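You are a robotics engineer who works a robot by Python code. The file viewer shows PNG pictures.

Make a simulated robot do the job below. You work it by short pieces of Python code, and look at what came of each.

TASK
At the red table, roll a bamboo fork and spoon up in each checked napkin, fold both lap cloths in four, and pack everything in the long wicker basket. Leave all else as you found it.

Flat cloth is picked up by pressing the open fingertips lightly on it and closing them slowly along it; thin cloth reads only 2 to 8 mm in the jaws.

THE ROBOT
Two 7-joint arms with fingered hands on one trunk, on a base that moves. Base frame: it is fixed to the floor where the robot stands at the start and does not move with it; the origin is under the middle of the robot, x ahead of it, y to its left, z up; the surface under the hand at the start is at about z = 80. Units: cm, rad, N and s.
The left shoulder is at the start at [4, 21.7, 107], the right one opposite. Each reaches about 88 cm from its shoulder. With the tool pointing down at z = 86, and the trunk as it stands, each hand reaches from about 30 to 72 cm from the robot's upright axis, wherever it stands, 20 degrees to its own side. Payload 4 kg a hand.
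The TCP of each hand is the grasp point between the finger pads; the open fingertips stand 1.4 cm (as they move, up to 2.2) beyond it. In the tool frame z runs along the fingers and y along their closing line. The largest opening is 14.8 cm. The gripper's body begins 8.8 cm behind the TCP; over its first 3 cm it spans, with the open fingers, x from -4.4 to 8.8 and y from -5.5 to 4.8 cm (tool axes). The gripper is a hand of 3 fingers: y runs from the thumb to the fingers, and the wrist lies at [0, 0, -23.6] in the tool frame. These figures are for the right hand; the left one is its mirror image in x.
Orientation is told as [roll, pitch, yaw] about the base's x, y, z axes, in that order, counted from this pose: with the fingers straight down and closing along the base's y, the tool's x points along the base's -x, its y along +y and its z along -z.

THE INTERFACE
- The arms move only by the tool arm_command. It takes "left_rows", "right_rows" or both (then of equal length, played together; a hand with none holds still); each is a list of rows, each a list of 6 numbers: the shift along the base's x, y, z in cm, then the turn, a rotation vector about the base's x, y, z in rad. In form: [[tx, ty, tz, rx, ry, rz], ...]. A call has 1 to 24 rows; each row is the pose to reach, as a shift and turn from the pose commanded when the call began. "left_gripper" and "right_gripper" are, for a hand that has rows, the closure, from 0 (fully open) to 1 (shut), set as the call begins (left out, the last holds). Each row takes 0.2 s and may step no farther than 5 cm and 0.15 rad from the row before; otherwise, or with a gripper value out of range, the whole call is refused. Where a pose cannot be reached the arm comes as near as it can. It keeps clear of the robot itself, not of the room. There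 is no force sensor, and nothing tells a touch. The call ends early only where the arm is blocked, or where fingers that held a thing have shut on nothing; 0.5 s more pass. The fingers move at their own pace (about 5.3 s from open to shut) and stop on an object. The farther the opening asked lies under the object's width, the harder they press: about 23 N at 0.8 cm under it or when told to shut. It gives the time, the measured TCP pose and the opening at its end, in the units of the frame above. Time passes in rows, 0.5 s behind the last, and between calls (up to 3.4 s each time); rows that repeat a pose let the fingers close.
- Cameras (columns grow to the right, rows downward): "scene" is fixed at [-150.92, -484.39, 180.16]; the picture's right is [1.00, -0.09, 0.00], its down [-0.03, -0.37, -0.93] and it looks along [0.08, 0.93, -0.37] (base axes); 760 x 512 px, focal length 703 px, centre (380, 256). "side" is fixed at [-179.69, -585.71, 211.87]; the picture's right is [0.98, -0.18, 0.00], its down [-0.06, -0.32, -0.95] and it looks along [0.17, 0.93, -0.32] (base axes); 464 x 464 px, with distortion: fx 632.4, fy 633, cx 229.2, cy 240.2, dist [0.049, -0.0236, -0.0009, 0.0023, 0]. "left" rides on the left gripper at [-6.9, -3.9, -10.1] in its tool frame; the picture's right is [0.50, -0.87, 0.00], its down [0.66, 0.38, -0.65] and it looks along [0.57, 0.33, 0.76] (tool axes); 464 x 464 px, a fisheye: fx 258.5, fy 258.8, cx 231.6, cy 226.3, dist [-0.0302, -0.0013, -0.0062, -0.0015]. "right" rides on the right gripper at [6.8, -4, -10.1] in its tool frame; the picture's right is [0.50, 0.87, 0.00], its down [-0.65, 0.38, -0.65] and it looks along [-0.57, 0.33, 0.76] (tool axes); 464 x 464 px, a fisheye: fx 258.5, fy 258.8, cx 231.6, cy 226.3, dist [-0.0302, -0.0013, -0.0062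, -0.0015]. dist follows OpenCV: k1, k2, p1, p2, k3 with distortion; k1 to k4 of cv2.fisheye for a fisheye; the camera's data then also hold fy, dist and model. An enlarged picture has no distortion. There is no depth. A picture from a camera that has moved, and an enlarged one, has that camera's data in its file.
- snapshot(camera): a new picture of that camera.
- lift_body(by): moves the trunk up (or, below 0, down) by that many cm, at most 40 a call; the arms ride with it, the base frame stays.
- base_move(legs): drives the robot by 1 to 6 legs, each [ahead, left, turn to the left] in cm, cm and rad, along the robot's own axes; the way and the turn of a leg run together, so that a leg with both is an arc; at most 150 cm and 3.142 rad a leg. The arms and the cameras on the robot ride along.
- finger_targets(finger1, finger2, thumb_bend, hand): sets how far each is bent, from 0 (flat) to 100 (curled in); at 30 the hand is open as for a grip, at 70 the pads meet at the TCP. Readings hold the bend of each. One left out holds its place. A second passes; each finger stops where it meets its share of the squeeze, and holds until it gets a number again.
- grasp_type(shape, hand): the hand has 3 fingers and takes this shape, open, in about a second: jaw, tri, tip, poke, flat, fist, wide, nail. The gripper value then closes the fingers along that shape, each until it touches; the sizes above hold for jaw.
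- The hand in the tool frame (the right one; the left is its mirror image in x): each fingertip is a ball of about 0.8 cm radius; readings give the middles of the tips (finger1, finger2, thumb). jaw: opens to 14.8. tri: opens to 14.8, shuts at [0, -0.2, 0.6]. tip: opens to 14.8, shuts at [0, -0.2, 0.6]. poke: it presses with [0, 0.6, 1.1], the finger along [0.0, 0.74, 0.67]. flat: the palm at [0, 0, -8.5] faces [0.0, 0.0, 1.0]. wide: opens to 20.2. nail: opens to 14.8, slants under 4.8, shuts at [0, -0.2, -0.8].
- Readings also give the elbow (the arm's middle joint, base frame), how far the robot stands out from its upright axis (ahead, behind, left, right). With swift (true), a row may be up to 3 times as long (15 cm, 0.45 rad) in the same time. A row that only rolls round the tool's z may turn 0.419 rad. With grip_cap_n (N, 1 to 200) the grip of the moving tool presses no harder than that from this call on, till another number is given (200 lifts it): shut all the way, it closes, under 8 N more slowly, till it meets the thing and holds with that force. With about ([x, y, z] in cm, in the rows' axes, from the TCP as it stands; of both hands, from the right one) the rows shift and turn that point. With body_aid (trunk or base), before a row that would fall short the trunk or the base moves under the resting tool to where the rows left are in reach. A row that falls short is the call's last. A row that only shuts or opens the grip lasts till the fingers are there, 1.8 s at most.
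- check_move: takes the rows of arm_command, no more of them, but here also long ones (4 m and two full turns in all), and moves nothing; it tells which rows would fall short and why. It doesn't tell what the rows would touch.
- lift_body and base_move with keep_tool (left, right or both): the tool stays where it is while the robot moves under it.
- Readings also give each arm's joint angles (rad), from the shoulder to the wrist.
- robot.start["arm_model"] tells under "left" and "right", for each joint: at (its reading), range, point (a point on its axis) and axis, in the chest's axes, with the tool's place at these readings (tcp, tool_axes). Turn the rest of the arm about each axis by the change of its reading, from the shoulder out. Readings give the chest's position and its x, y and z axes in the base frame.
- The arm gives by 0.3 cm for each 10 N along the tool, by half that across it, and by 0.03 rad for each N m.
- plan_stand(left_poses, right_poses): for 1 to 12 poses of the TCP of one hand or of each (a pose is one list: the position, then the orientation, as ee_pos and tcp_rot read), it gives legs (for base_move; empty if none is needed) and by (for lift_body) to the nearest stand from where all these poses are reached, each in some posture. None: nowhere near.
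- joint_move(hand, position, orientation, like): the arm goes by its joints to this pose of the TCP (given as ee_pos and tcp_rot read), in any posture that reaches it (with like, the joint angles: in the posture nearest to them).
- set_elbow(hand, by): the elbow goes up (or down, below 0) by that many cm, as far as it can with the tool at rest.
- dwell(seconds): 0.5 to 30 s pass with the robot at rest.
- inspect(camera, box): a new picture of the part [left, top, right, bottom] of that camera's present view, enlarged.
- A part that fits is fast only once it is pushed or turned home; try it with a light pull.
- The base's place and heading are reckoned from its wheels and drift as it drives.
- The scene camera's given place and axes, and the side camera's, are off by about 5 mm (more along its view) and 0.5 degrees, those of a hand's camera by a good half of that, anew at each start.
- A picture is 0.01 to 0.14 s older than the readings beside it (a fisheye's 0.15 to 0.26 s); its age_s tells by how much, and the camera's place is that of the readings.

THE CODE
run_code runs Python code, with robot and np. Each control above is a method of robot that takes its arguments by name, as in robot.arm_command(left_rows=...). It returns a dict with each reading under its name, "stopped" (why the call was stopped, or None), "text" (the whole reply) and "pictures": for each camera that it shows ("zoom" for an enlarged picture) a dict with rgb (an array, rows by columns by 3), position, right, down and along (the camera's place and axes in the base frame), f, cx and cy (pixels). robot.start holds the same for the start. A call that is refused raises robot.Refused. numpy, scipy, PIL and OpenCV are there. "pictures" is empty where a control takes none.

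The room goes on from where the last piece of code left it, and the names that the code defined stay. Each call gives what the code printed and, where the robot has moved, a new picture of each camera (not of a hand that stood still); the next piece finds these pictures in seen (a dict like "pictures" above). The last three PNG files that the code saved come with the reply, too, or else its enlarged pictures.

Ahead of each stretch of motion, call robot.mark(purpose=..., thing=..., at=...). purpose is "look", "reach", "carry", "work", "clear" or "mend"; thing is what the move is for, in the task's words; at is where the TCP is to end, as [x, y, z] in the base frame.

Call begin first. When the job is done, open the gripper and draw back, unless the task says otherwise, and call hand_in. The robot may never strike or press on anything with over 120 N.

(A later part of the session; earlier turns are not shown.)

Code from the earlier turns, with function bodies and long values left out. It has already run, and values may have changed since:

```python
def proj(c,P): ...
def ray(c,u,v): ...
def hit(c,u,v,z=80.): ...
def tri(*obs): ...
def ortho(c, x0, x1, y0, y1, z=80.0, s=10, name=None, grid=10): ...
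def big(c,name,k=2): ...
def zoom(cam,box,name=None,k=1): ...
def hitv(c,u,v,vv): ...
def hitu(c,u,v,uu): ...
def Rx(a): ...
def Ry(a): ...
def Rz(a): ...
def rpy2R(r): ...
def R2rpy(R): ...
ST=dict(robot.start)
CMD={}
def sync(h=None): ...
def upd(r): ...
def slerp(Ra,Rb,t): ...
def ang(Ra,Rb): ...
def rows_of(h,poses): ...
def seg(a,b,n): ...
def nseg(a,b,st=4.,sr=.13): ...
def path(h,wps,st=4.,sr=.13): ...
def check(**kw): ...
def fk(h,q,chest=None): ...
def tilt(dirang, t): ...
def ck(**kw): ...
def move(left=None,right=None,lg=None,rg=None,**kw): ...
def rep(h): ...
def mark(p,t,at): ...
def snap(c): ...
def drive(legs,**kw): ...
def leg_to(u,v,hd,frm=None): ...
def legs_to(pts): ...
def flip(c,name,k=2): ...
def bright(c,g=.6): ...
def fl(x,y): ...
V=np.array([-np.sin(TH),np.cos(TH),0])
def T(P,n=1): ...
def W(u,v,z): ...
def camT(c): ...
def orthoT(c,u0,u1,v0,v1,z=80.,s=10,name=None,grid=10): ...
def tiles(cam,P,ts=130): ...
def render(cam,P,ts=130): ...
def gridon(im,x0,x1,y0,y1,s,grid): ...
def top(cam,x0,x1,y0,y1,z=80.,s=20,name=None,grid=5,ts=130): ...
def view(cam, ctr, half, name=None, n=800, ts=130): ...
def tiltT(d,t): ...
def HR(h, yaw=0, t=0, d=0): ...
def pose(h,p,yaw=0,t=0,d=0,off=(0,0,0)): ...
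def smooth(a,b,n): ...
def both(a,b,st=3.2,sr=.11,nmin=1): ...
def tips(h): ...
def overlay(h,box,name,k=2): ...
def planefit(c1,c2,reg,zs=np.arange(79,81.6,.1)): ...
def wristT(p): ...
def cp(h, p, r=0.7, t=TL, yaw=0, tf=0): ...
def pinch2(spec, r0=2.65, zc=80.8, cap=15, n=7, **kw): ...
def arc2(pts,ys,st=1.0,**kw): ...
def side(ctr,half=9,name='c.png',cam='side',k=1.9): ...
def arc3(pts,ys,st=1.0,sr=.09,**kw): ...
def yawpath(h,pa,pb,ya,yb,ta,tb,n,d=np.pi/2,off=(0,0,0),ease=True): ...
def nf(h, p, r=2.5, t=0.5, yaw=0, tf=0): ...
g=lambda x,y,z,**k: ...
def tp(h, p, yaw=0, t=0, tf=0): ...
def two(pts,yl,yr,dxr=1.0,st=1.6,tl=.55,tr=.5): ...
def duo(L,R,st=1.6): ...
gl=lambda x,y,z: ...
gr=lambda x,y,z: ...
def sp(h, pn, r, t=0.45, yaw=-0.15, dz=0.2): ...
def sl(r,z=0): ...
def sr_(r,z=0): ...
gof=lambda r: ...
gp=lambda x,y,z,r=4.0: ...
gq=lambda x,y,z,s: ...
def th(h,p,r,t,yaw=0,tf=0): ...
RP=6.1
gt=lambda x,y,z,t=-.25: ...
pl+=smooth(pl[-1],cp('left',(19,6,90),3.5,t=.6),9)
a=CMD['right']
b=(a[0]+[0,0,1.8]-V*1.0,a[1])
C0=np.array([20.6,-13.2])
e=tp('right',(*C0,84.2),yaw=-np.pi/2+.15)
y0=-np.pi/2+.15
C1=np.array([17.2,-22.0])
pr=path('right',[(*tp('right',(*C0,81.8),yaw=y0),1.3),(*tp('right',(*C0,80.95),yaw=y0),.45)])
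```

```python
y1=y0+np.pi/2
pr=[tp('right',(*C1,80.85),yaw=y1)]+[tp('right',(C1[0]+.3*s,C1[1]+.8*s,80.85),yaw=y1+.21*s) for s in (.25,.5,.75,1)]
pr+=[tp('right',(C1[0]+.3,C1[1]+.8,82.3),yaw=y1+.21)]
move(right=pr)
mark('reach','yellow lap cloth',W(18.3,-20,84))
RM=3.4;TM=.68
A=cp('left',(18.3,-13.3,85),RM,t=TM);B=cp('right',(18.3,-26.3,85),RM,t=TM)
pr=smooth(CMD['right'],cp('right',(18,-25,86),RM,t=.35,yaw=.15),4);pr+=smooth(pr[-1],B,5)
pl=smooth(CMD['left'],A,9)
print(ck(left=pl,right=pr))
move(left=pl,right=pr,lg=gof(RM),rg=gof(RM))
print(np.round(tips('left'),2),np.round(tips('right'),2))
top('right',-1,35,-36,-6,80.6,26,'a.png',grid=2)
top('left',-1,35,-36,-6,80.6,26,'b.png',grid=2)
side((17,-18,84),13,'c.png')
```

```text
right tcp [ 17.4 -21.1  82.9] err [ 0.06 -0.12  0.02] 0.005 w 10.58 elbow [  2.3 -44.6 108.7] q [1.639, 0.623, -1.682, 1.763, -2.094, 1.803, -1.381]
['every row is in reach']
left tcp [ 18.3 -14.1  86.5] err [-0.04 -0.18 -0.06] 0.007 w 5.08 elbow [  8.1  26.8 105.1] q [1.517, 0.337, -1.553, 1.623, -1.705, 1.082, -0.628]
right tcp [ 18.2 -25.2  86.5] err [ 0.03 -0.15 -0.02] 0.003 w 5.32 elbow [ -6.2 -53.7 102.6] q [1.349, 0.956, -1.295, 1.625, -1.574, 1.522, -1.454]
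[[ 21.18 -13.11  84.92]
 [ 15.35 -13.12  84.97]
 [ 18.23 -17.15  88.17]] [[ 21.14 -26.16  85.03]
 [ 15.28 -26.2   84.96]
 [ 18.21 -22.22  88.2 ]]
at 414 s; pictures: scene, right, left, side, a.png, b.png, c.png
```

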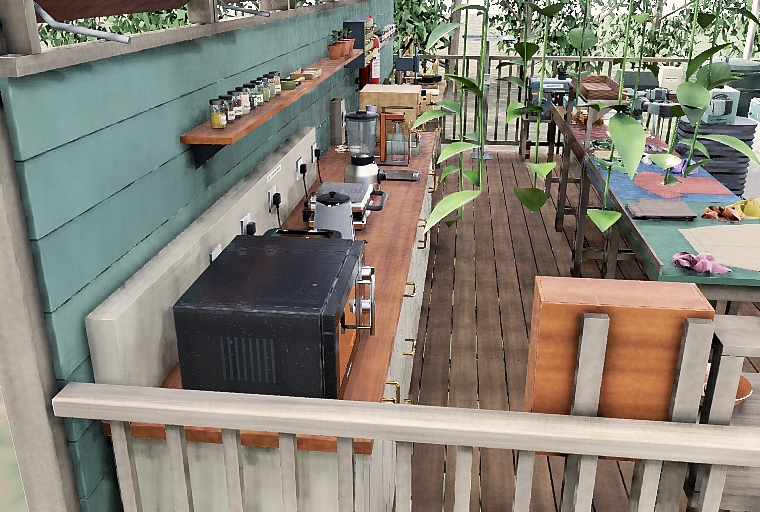

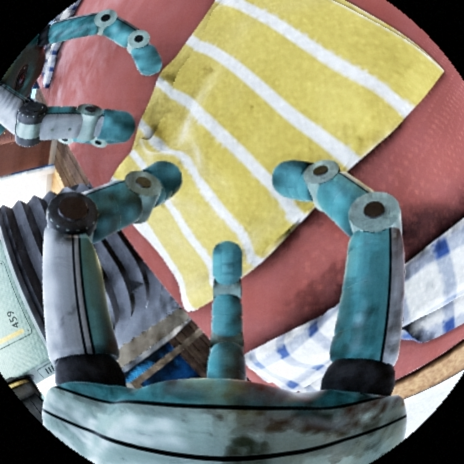

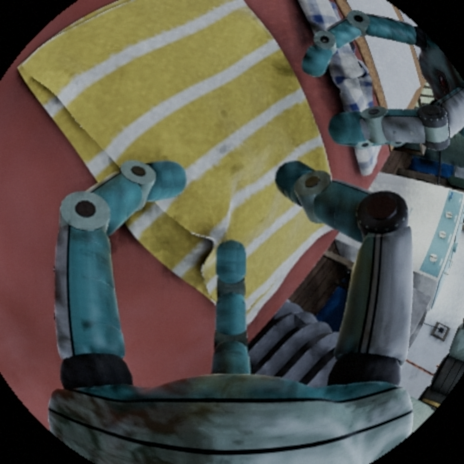

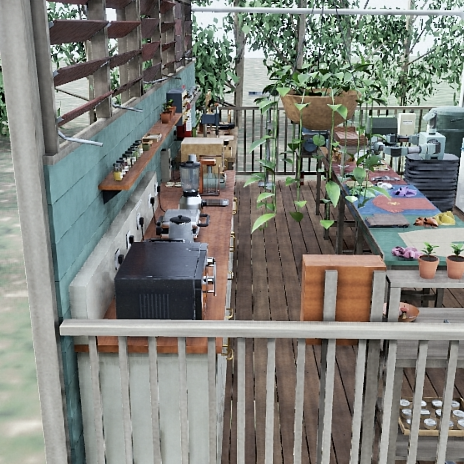

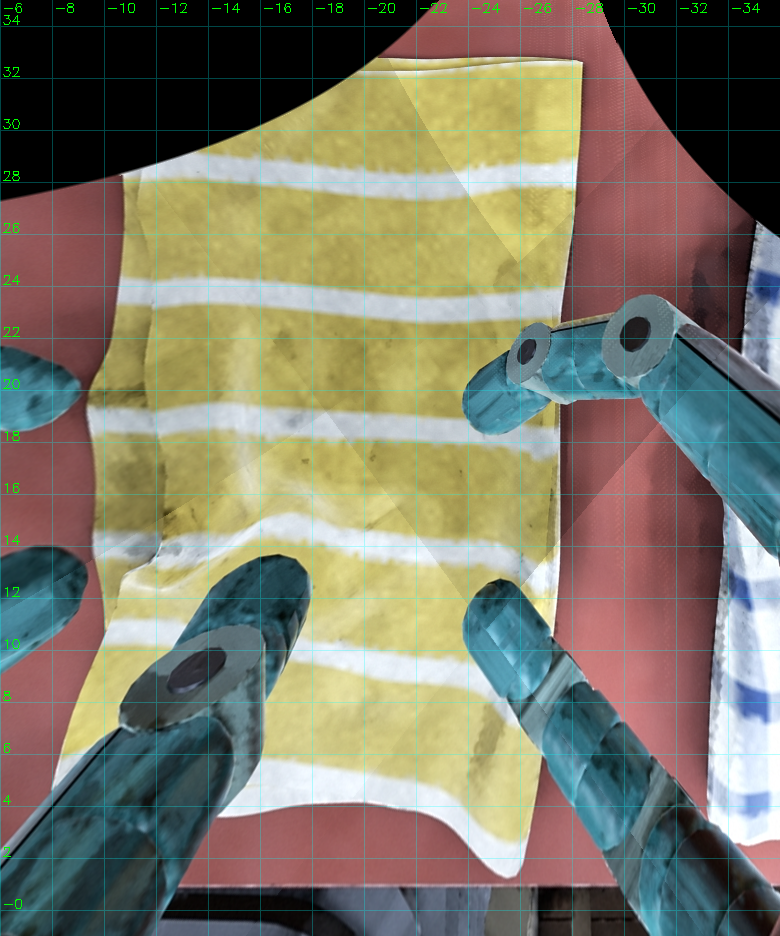

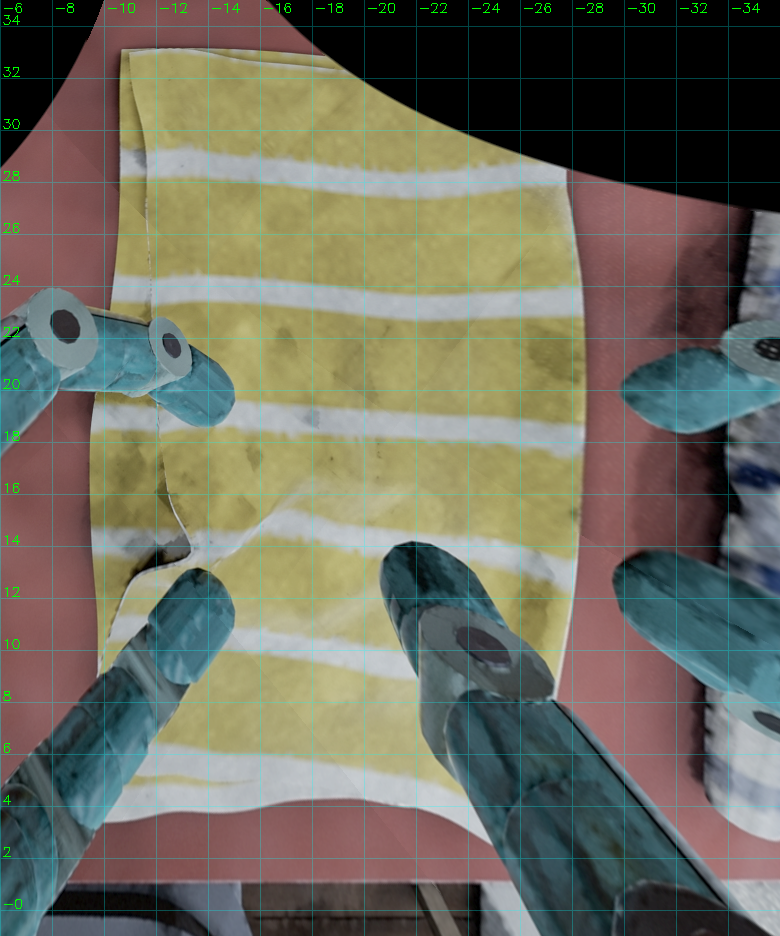

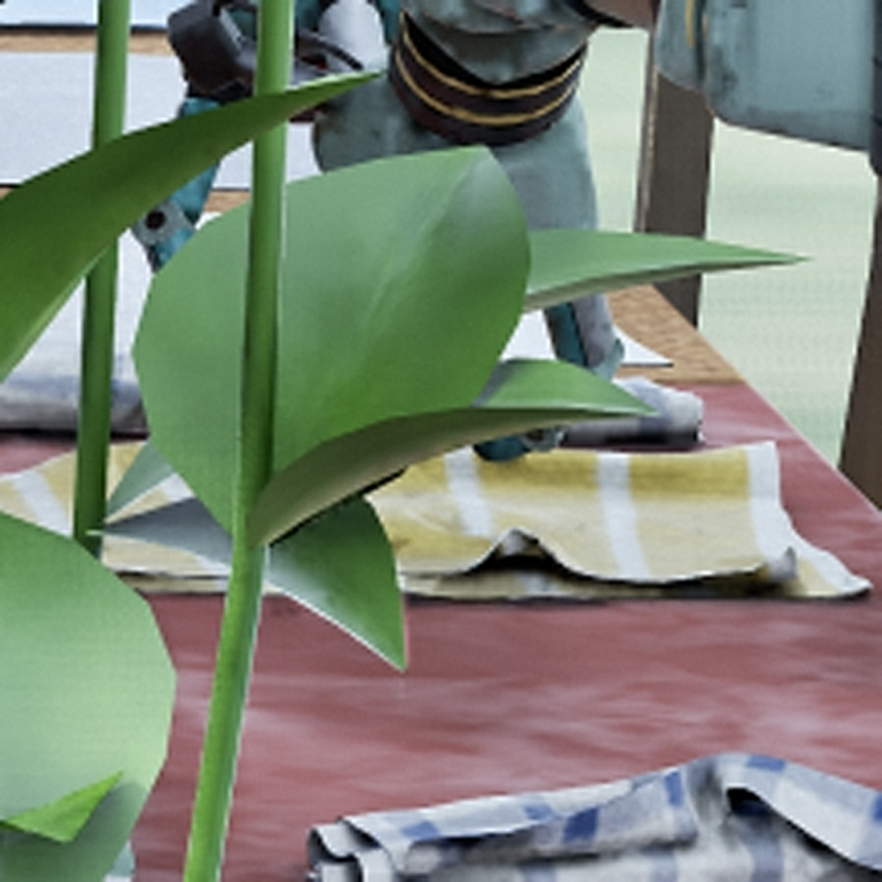

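```python
XM=16.7;YA,YB=-13.7,-25.8
mark('work','yellow lap cloth',W(XM,-19.7,81))
P=dict(left=seg(CMD['left'],cp('left',(XM,YA,82.9),RM,t=TM),2),right=seg(CMD['right'],cp('right',(XM,YB,82.9),RM,t=TM),2))
for h,y in (('left',YA),('right',YB)):
    P[h]+=[cp(h,(XM,y,z),RM,t=TM) for z in (82,81.3,80.85)]
print(ck(**P))
move(**P)
print(np.round(tips('left'),2),np.round(tips('right'),2))
cl={h:[cp(h,(XM,y,80.85),RM+(.8-RM)*s,t=TM) for s in np.arange(1,8)/7] for h,y in (('left',YA),('right',YB))}
for h in cl: cl[h]+=[cl[h][-1]]*4
move(**cl,lg=1,rg=1,grip_cap_n=15)
print(np.round(tips('left'),2),np.round(tips('right'),2),ST['left_bend'],ST['right_bend'])
top('left',-1,35,-36,-6,80.6,26,'b.png',grid=2)
view('right',(XM,-22,82),8,'a.png')
side((17,-18,84),13,'c.png')
```

```text
['every row is in reach']
left tcp [ 16.7 -14.5  82.5] err [-0.03 -0.16  0.15] 0.006 w 5.1 elbow [  7.9  26.8 102.6] q [1.45, 0.337, -1.59, 1.67, -1.785, 1.012, -0.553]
right tcp [ 16.6 -24.7  82.5] err [ 0.03 -0.17  0.13] 0.003 w 5.32 elbow [ -7.3 -54.1 100.6] q [1.255, 0.979, -1.297, 1.686, -1.587, 1.421, -1.422]
[[ 19.57 -13.66  81.1 ]
 [ 13.78 -13.64  81.1 ]
 [ 16.62 -17.57  84.23]] [[ 19.54 -25.64  81.03]
 [ 13.62 -25.64  81.07]
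 [ 16.61 -21.7   84.2 ]]
left tcp [ 16.6 -13.6  81.8] err [ 0.04 -0.09  0.28] 0.006 w 0.03 elbow [  7.5  27.7 102.1] q [1.435, 0.363, -1.592, 1.681, -1.78, 1.004, -0.574]
right tcp [ 16.7 -25.7  81.8] err [-0.04 -0.14  0.21] 0.004 w 0.0 elbow [ -7.8 -54.4 100.4] q [1.241, 0.99, -1.299, 1.663, -1.578, 1.421, -1.464]
[[ 17.62 -13.72  81.16]
 [ 15.49 -13.62  81.1 ]
 [ 16.65 -14.72  81.87]] [[ 17.41 -25.4   81.05]
 [ 15.52 -25.43  81.14]
 [ 16.68 -24.32  81.95]] [69.0, 68.0, 70.0] [69.0, 68.0, 69.0]
at 418 s; pictures: scene, right, left, side, b.png, a.png, c.png
```

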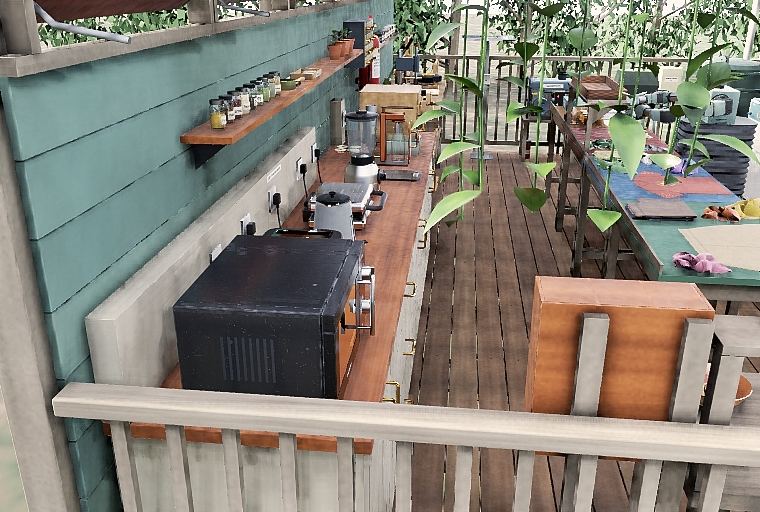

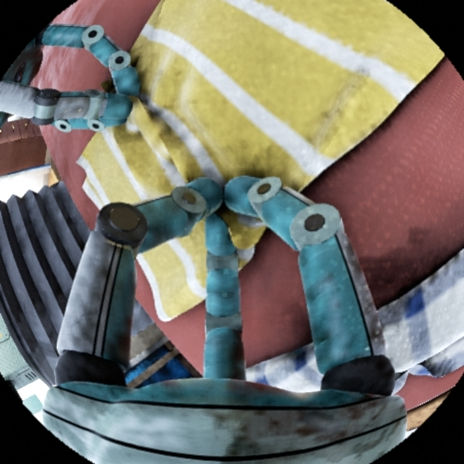

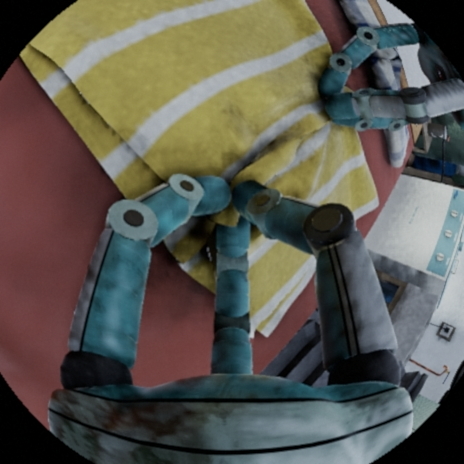

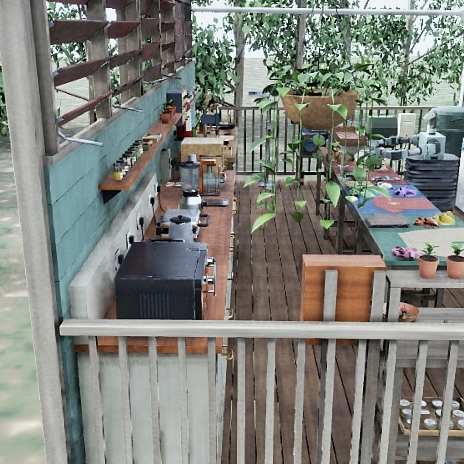

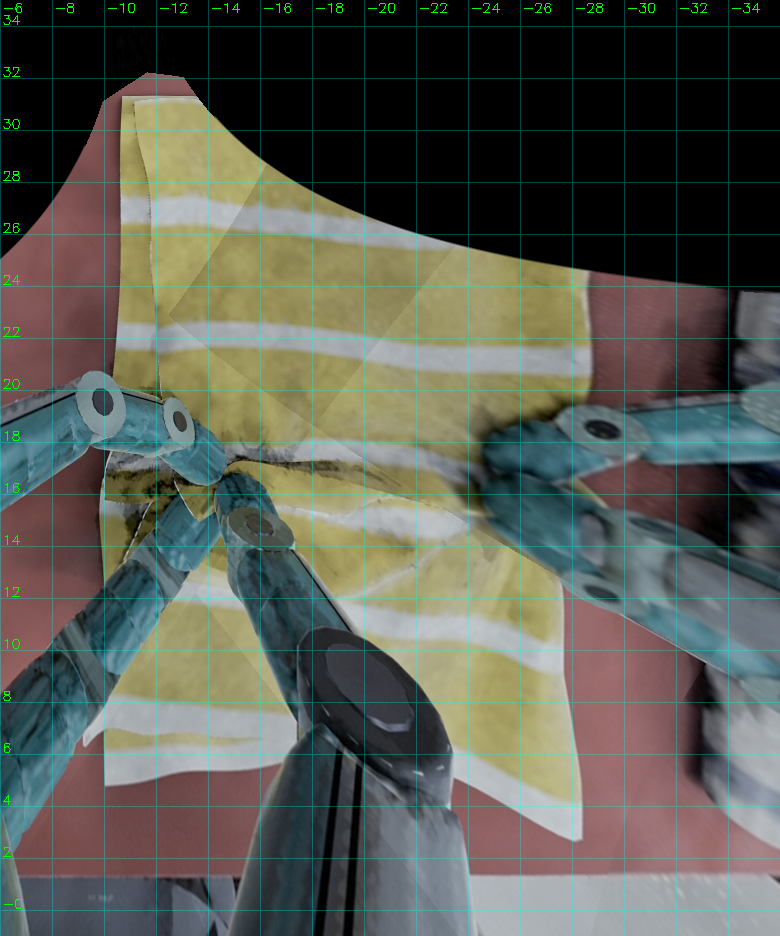

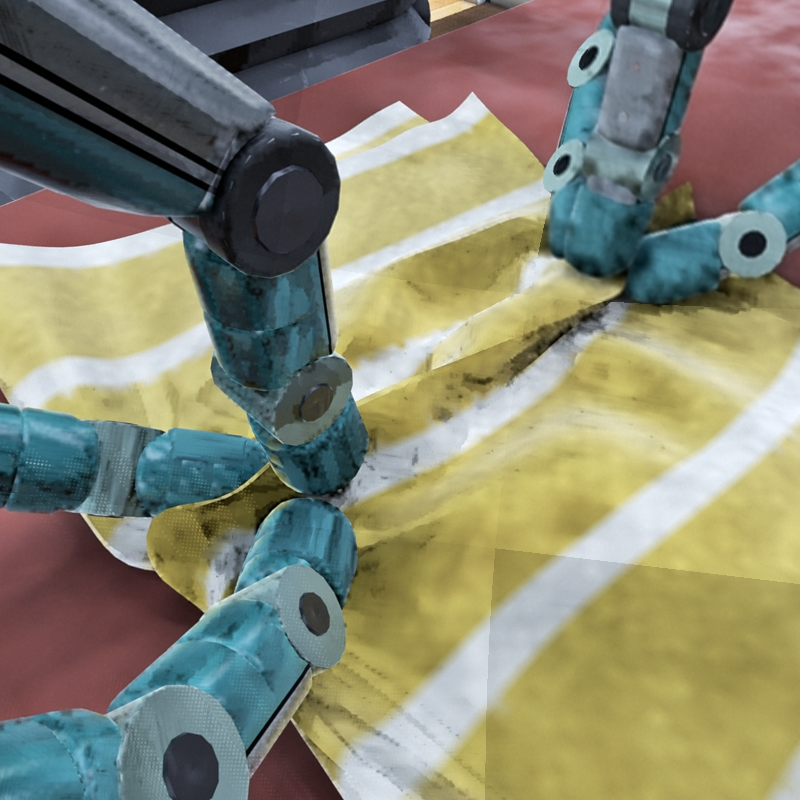

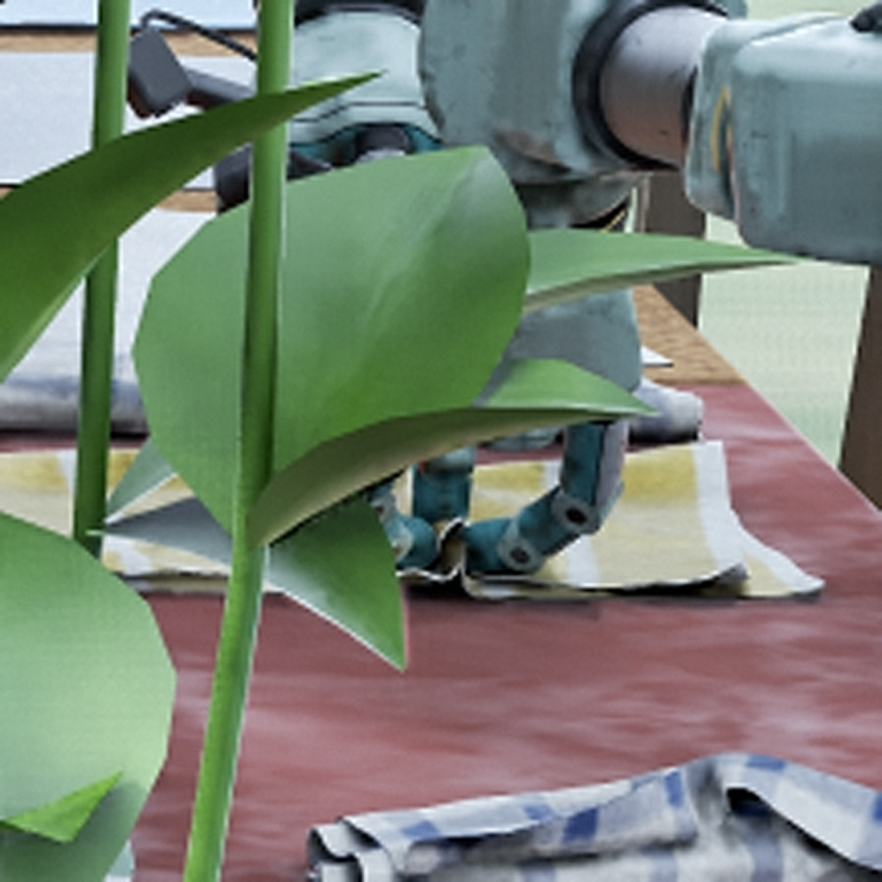

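```python
YS={'left':YA,'right':YB}
def mv(pts,st=1.6,t=None,ys=None):
    t=TM if t is None else t;ys=ys or YS
    P={}
    for h,y in ys.items():
        P[h]=path(h,[(*cp(h,(q[0],y,q[1]),.8,t=t,tf=q[2] if len(q)>2 else 0),st) for q in pts],sr=.09)
    return P
P=mv([(16.6,83)],.8);move(**{h:P[h]+seg(P[h][-1],cp(h,(15.8,YS[h],91),.8,t=TM),5)+seg(cp(h,(15.8,YS[h],91),.8,t=TM),cp(h,(13,YS[h],97),.8,t=TM),4) for h in P})
print(np.round(tips('left'),2),np.round(tips('right'),2))
view('left',(13,-19,89),12,'b.png')
view('right',(13,-19,89),12,'a.png')
side((13,-16,89),13,'c.png')
```

```text
left tcp [ 13.  -13.5  97.7] err [-0.04 -0.1  -0.01] 0.007 w 0.0 elbow [  7.3  28.4 112.1] q [1.709, 0.38, -1.456, 1.815, -1.663, 1.206, -0.449]
right tcp [ 13.  -25.7  97.8] err [-0.02 -0.12  0.03] 0.003 w 0.0 elbow [ -8.8 -55.8 107.1] q [1.527, 1.054, -1.204, 1.803, -1.541, 1.705, -1.318]
[[ 13.91 -13.55  97.01]
 [ 11.97 -13.58  96.88]
 [ 13.03 -14.59  97.64]] [[ 13.49 -25.36  97.29]
 [ 11.86 -25.53  97.02]
 [ 13.05 -24.61  97.84]]
at 424 s; pictures: scene, right, left, side, b.png, a.png, c.png
```

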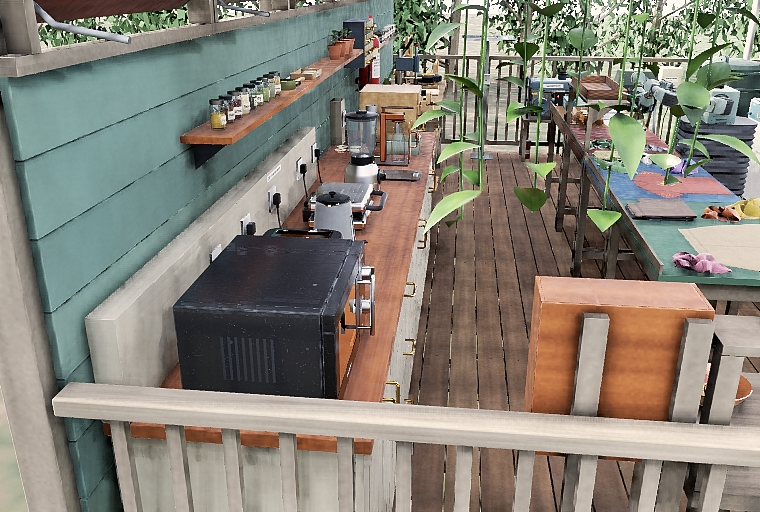

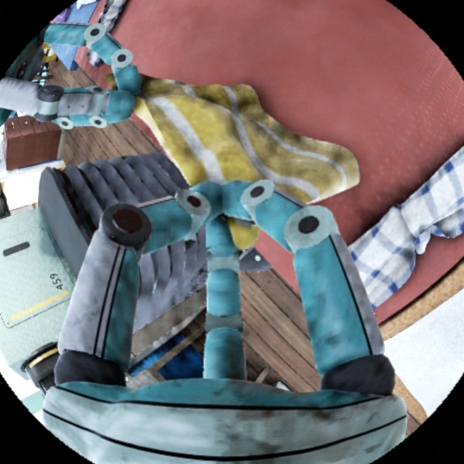

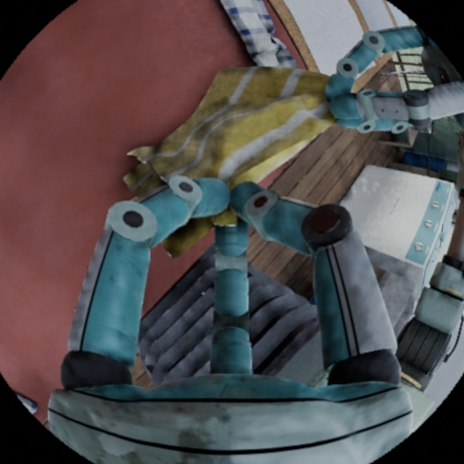

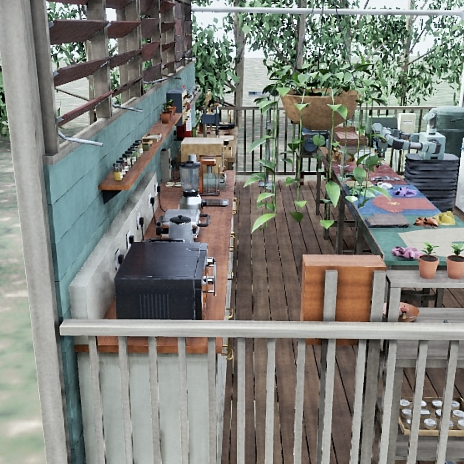

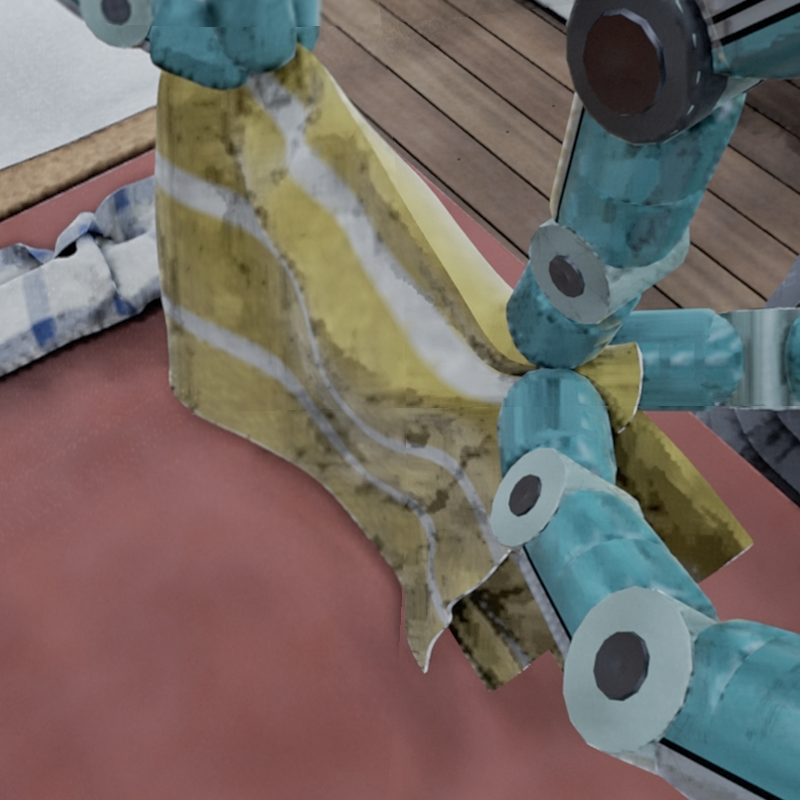

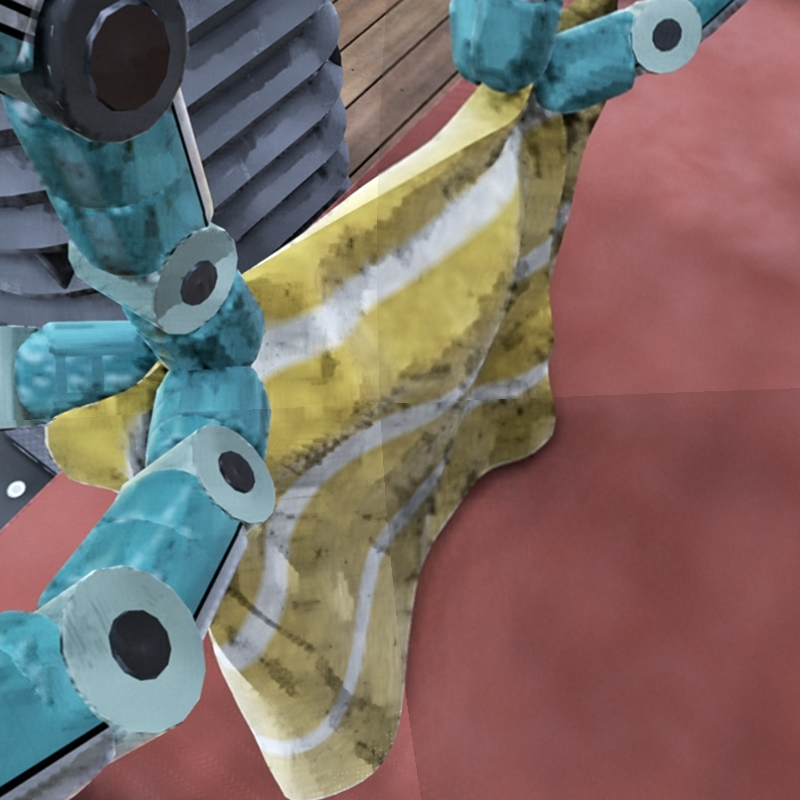

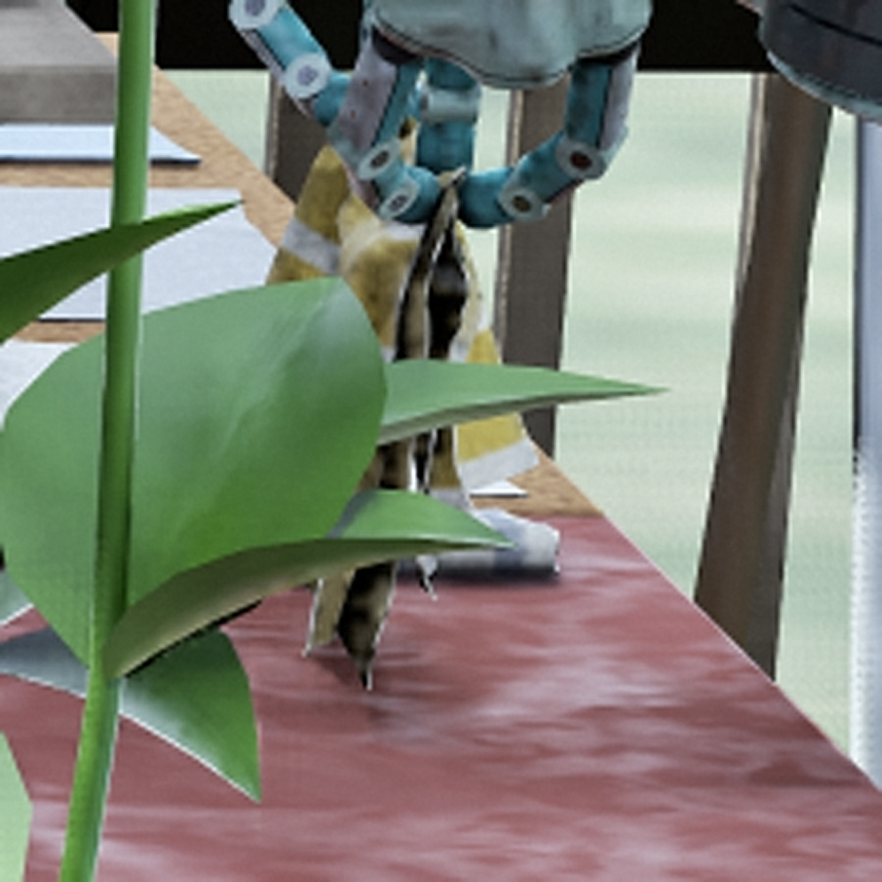

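```python
P=mv([(9.5,97,-.5)],1.0)
print(ck(**P))
move(**P)
top('left',-1,30,-36,-6,80.6,26,'b.png',grid=2)
top('right',-1,30,-36,-6,80.6,26,'a.png',grid=2)
side((10,-16,89),13,'c.png')
```

```text
['every row is in reach']
left tcp [  9.8 -13.6  97.6] err [ 0.03 -0.06  0.01] 0.006 w 0.0 elbow [  8.1  26.7 108.5] q [1.599, 0.333, -1.389, 1.597, -1.335, 1.421, -0.569]
right tcp [  9.8 -25.8  97.7] err [ 0.03 -0.11  0.09] 0.005 w 0.0 elbow [ -5.6 -53.5 107.4] q [1.557, 0.949, -1.321, 1.581, -1.452, 2.068, -1.337]
at 427 s; pictures: scene, right, left, side, b.png, a.png, c.png
```

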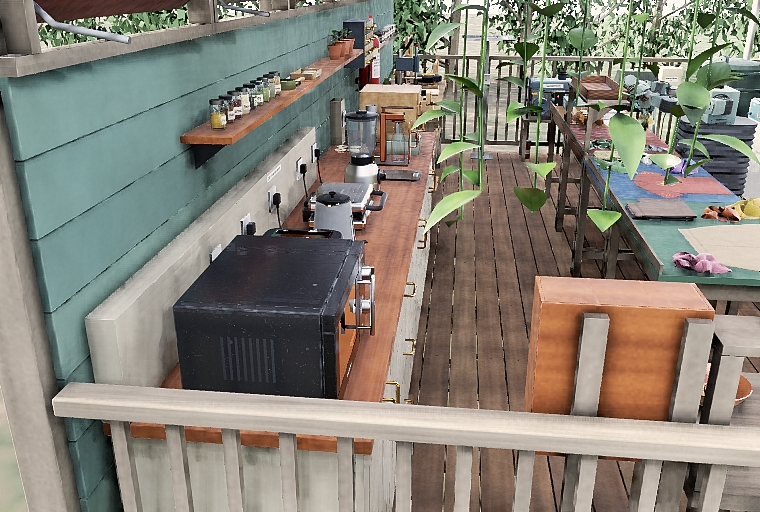

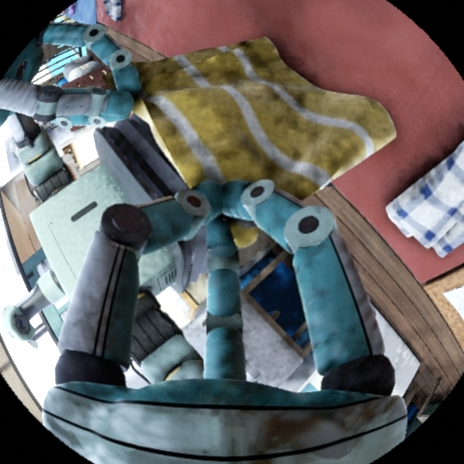

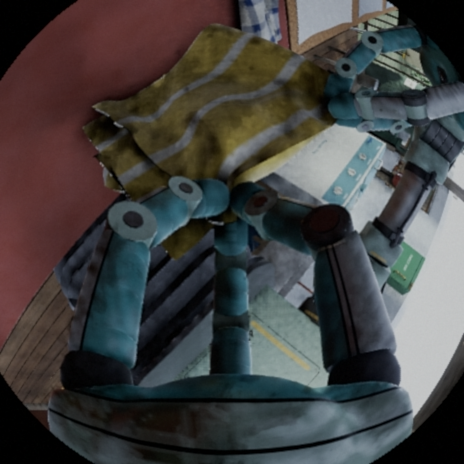

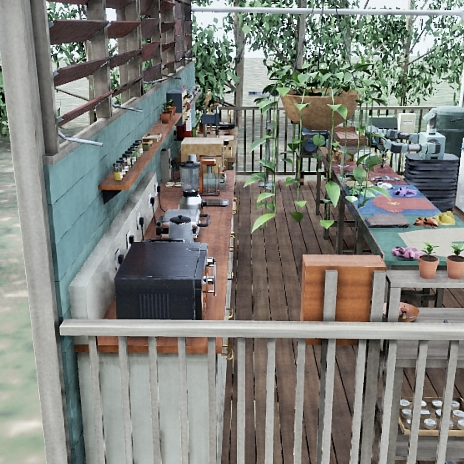

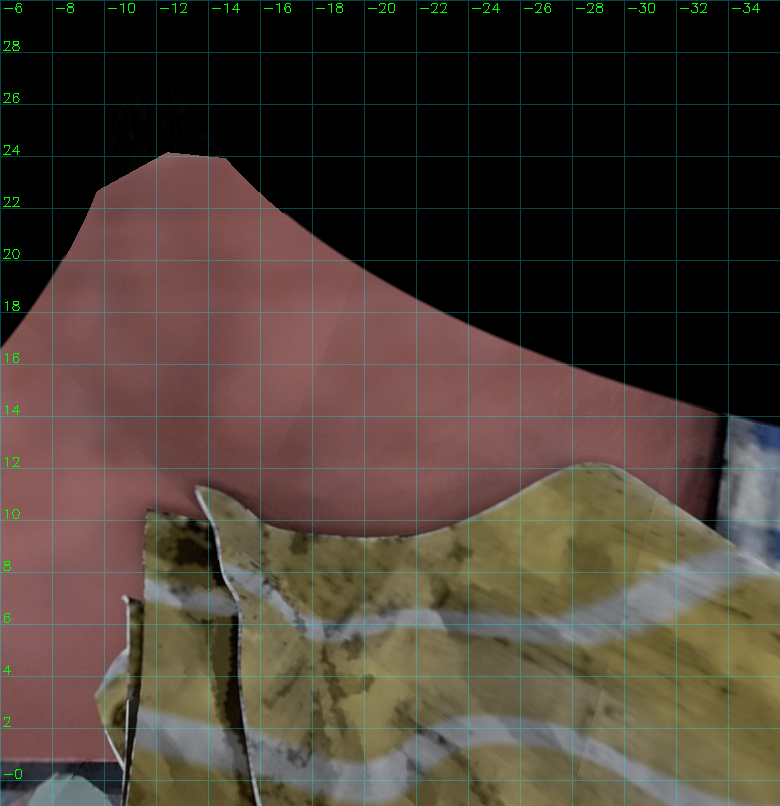

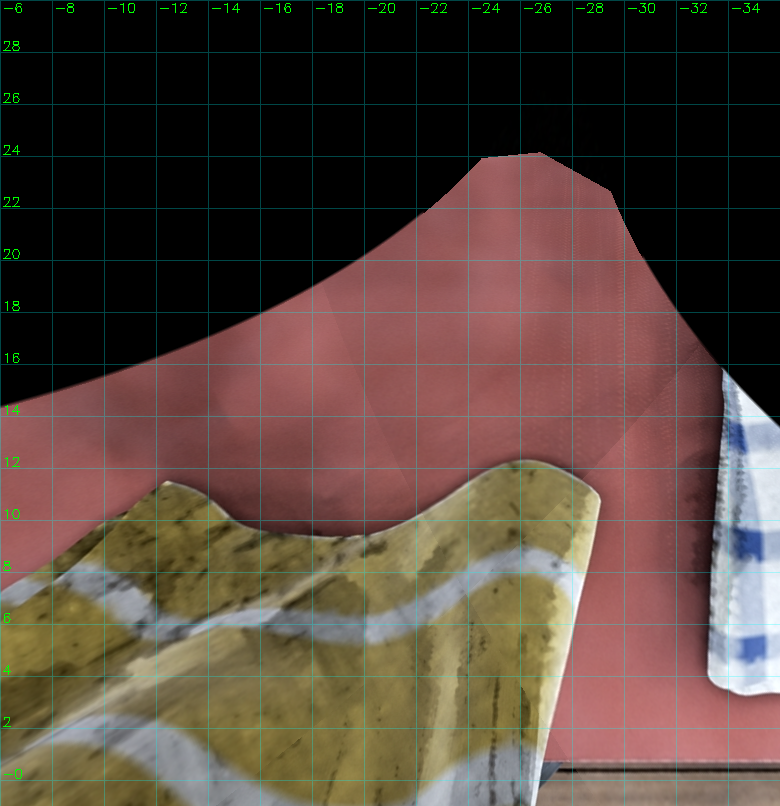

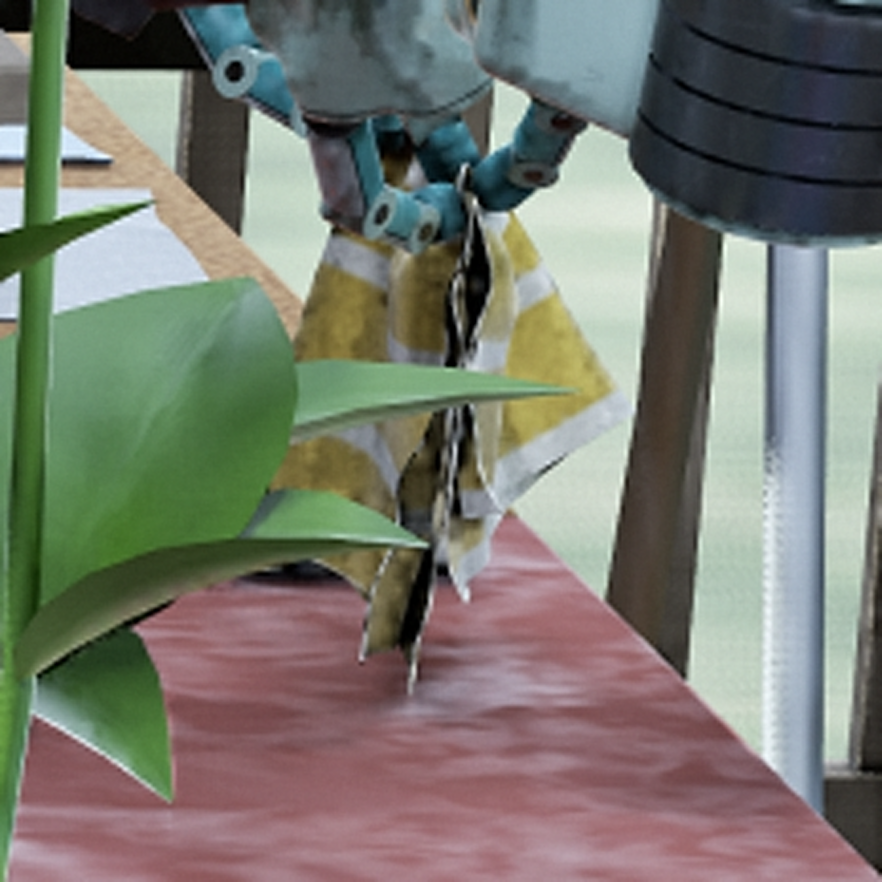

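```python
mark('work','yellow lap cloth',W(25,-19.7,82.5))
P=mv([(10.5,95.2,-.5),(13.5,94.3,-.45),(17,93,-.35),(20.5,90.5,-.22)],1.0)
print(ck(**P))
move(**P)
top('left',-1,30,-36,-6,80.6,26,'b.png',grid=2)
top('right',-1,30,-36,-6,80.6,26,'a.png',grid=2)
side((14,-16,86),13,'c.png')
```

```text
['every row is in reach']
left tcp [ 20.7 -13.5  91.2] err [-0.05 -0.11 -0.04] 0.007 w 0.0 elbow [  8.6  24.2 106.9] q [1.562, 0.264, -1.477, 1.314, -1.477, 1.37, -0.897]
right tcp [ 20.6 -25.7  91.3] err [ 0.06 -0.14  0.07] 0.007 w 0.0 elbow [ -1.7 -49.9 105.5] q [1.494, 0.805, -1.347, 1.292, -1.58, 1.897, -1.604]
at 431 s; pictures: scene, right, left, side, b.png, a.png, c.png
```

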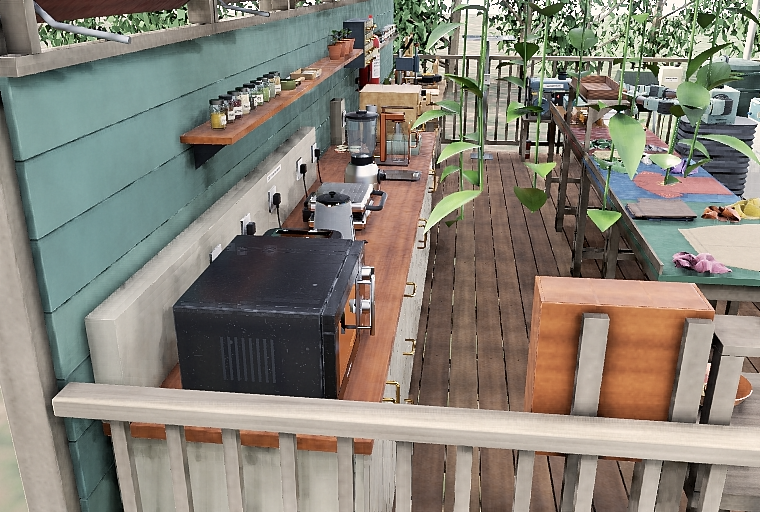

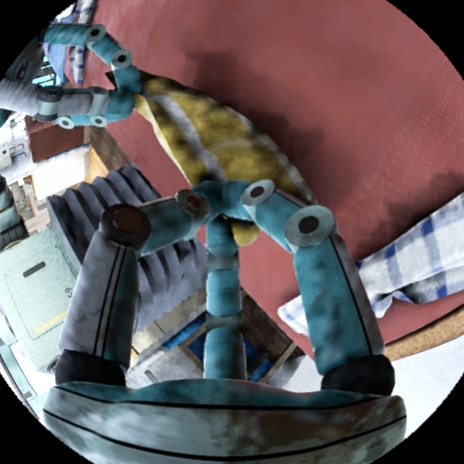

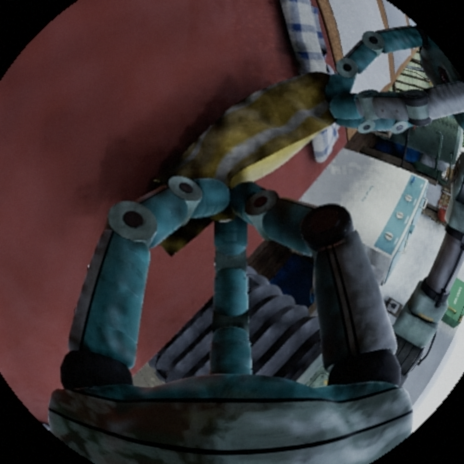

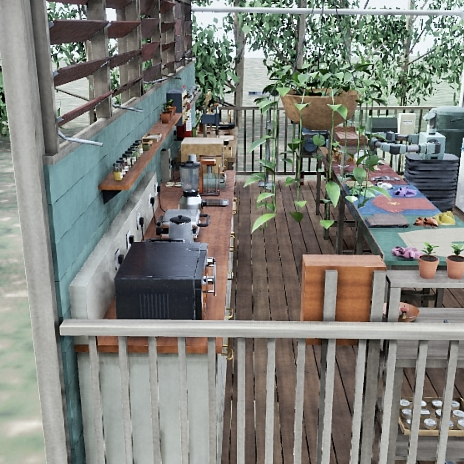

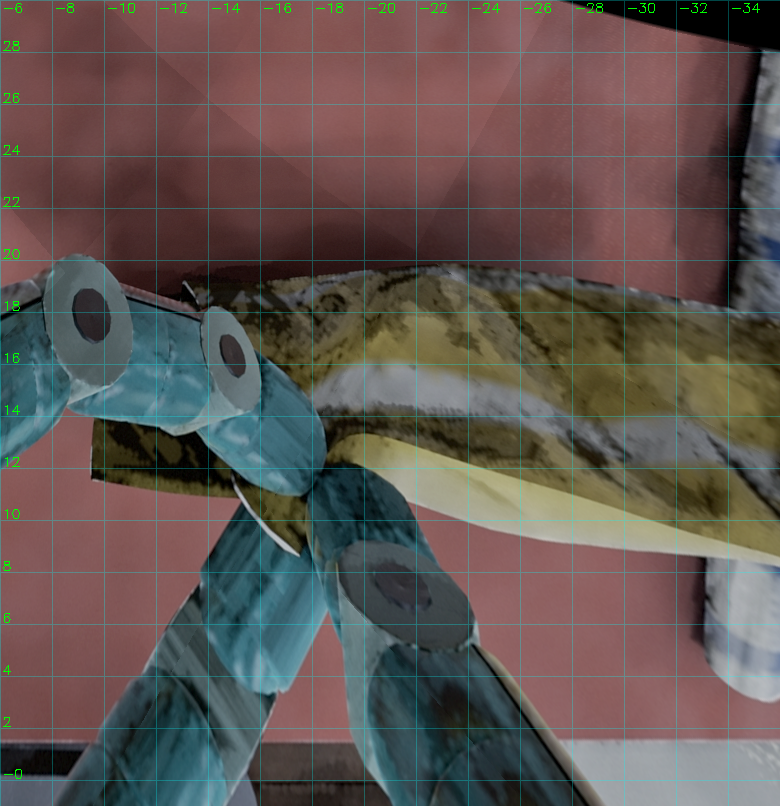

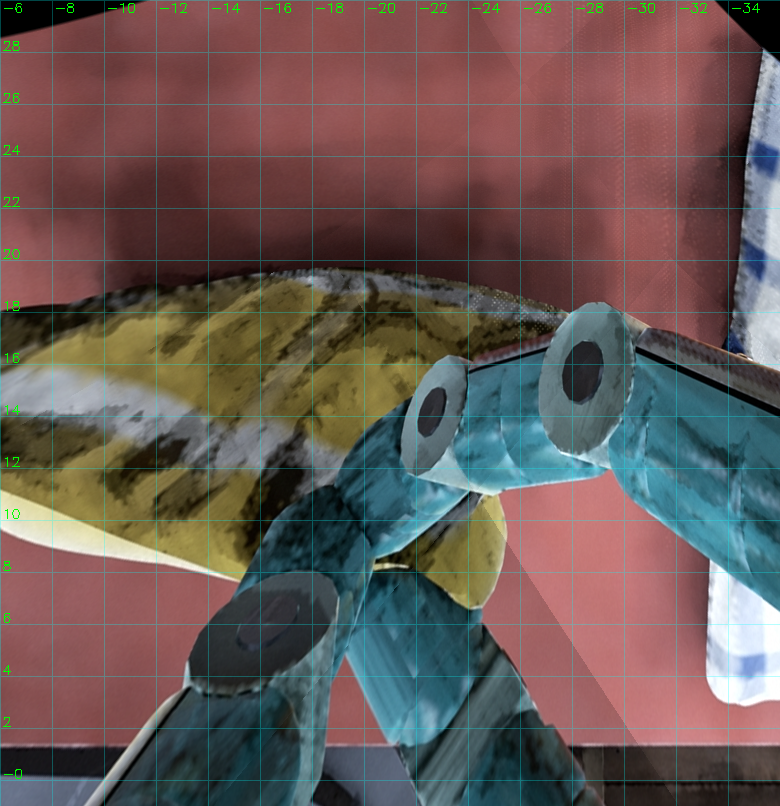

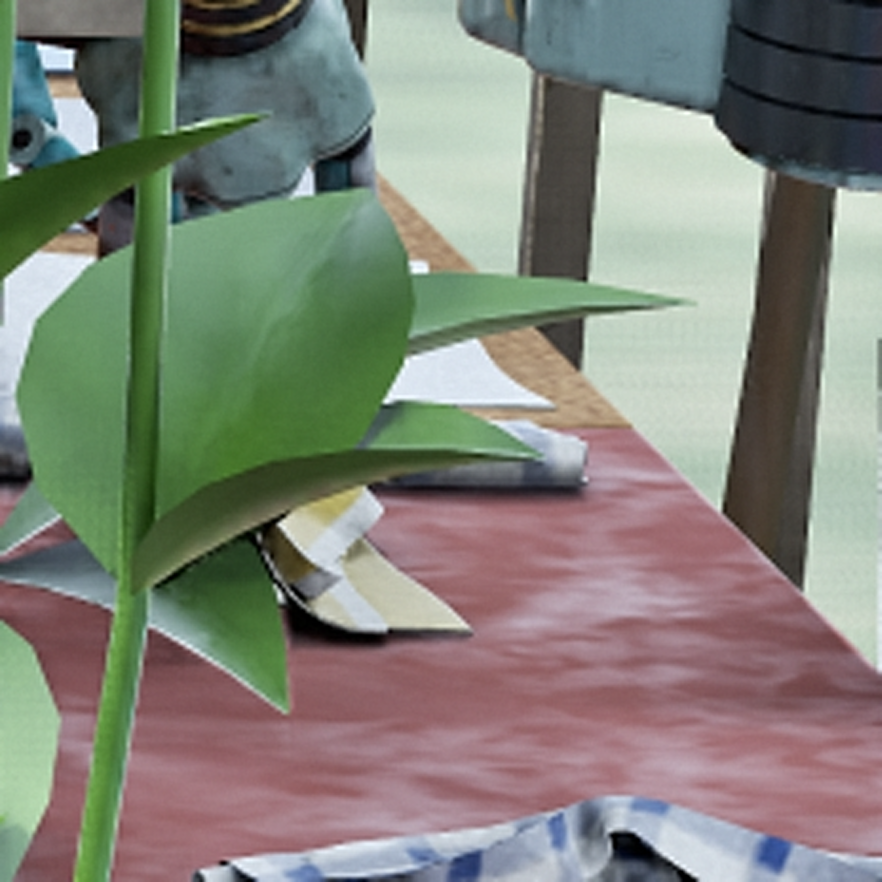

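```python
P=mv([(23.5,87.3,-.2),(25.8,84.4,-.25),(27,82.7,-.3)],1.2)
print(ck(**P))
move(**P)
top('left',6,34,-36,-6,80.8,30,'b.png',grid=2)
top('right',6,34,-36,-6,80.8,30,'a.png',grid=2)
side((18,-16,84),12,'c.png')
```

```text
['every row is in reach']
left tcp [ 27.2 -13.5  83.4] err [-0.05 -0.08 -0.03] 0.002 w 0.0 elbow [  8.7  16.  103. ] q [1.461, 0.042, -1.531, 0.682, -1.412, 1.567, -1.382]
right tcp [ 27.2 -25.8  83.4] err [ 0.01 -0.09  0.05] 0.002 w 0.0 elbow [  4.5 -40.4 103.4] q [1.459, 0.494, -1.51, 0.621, -1.621, 2.065, -2.049]
at 434 s; pictures: scene, right, left, side, b.png, a.png, c.png
```

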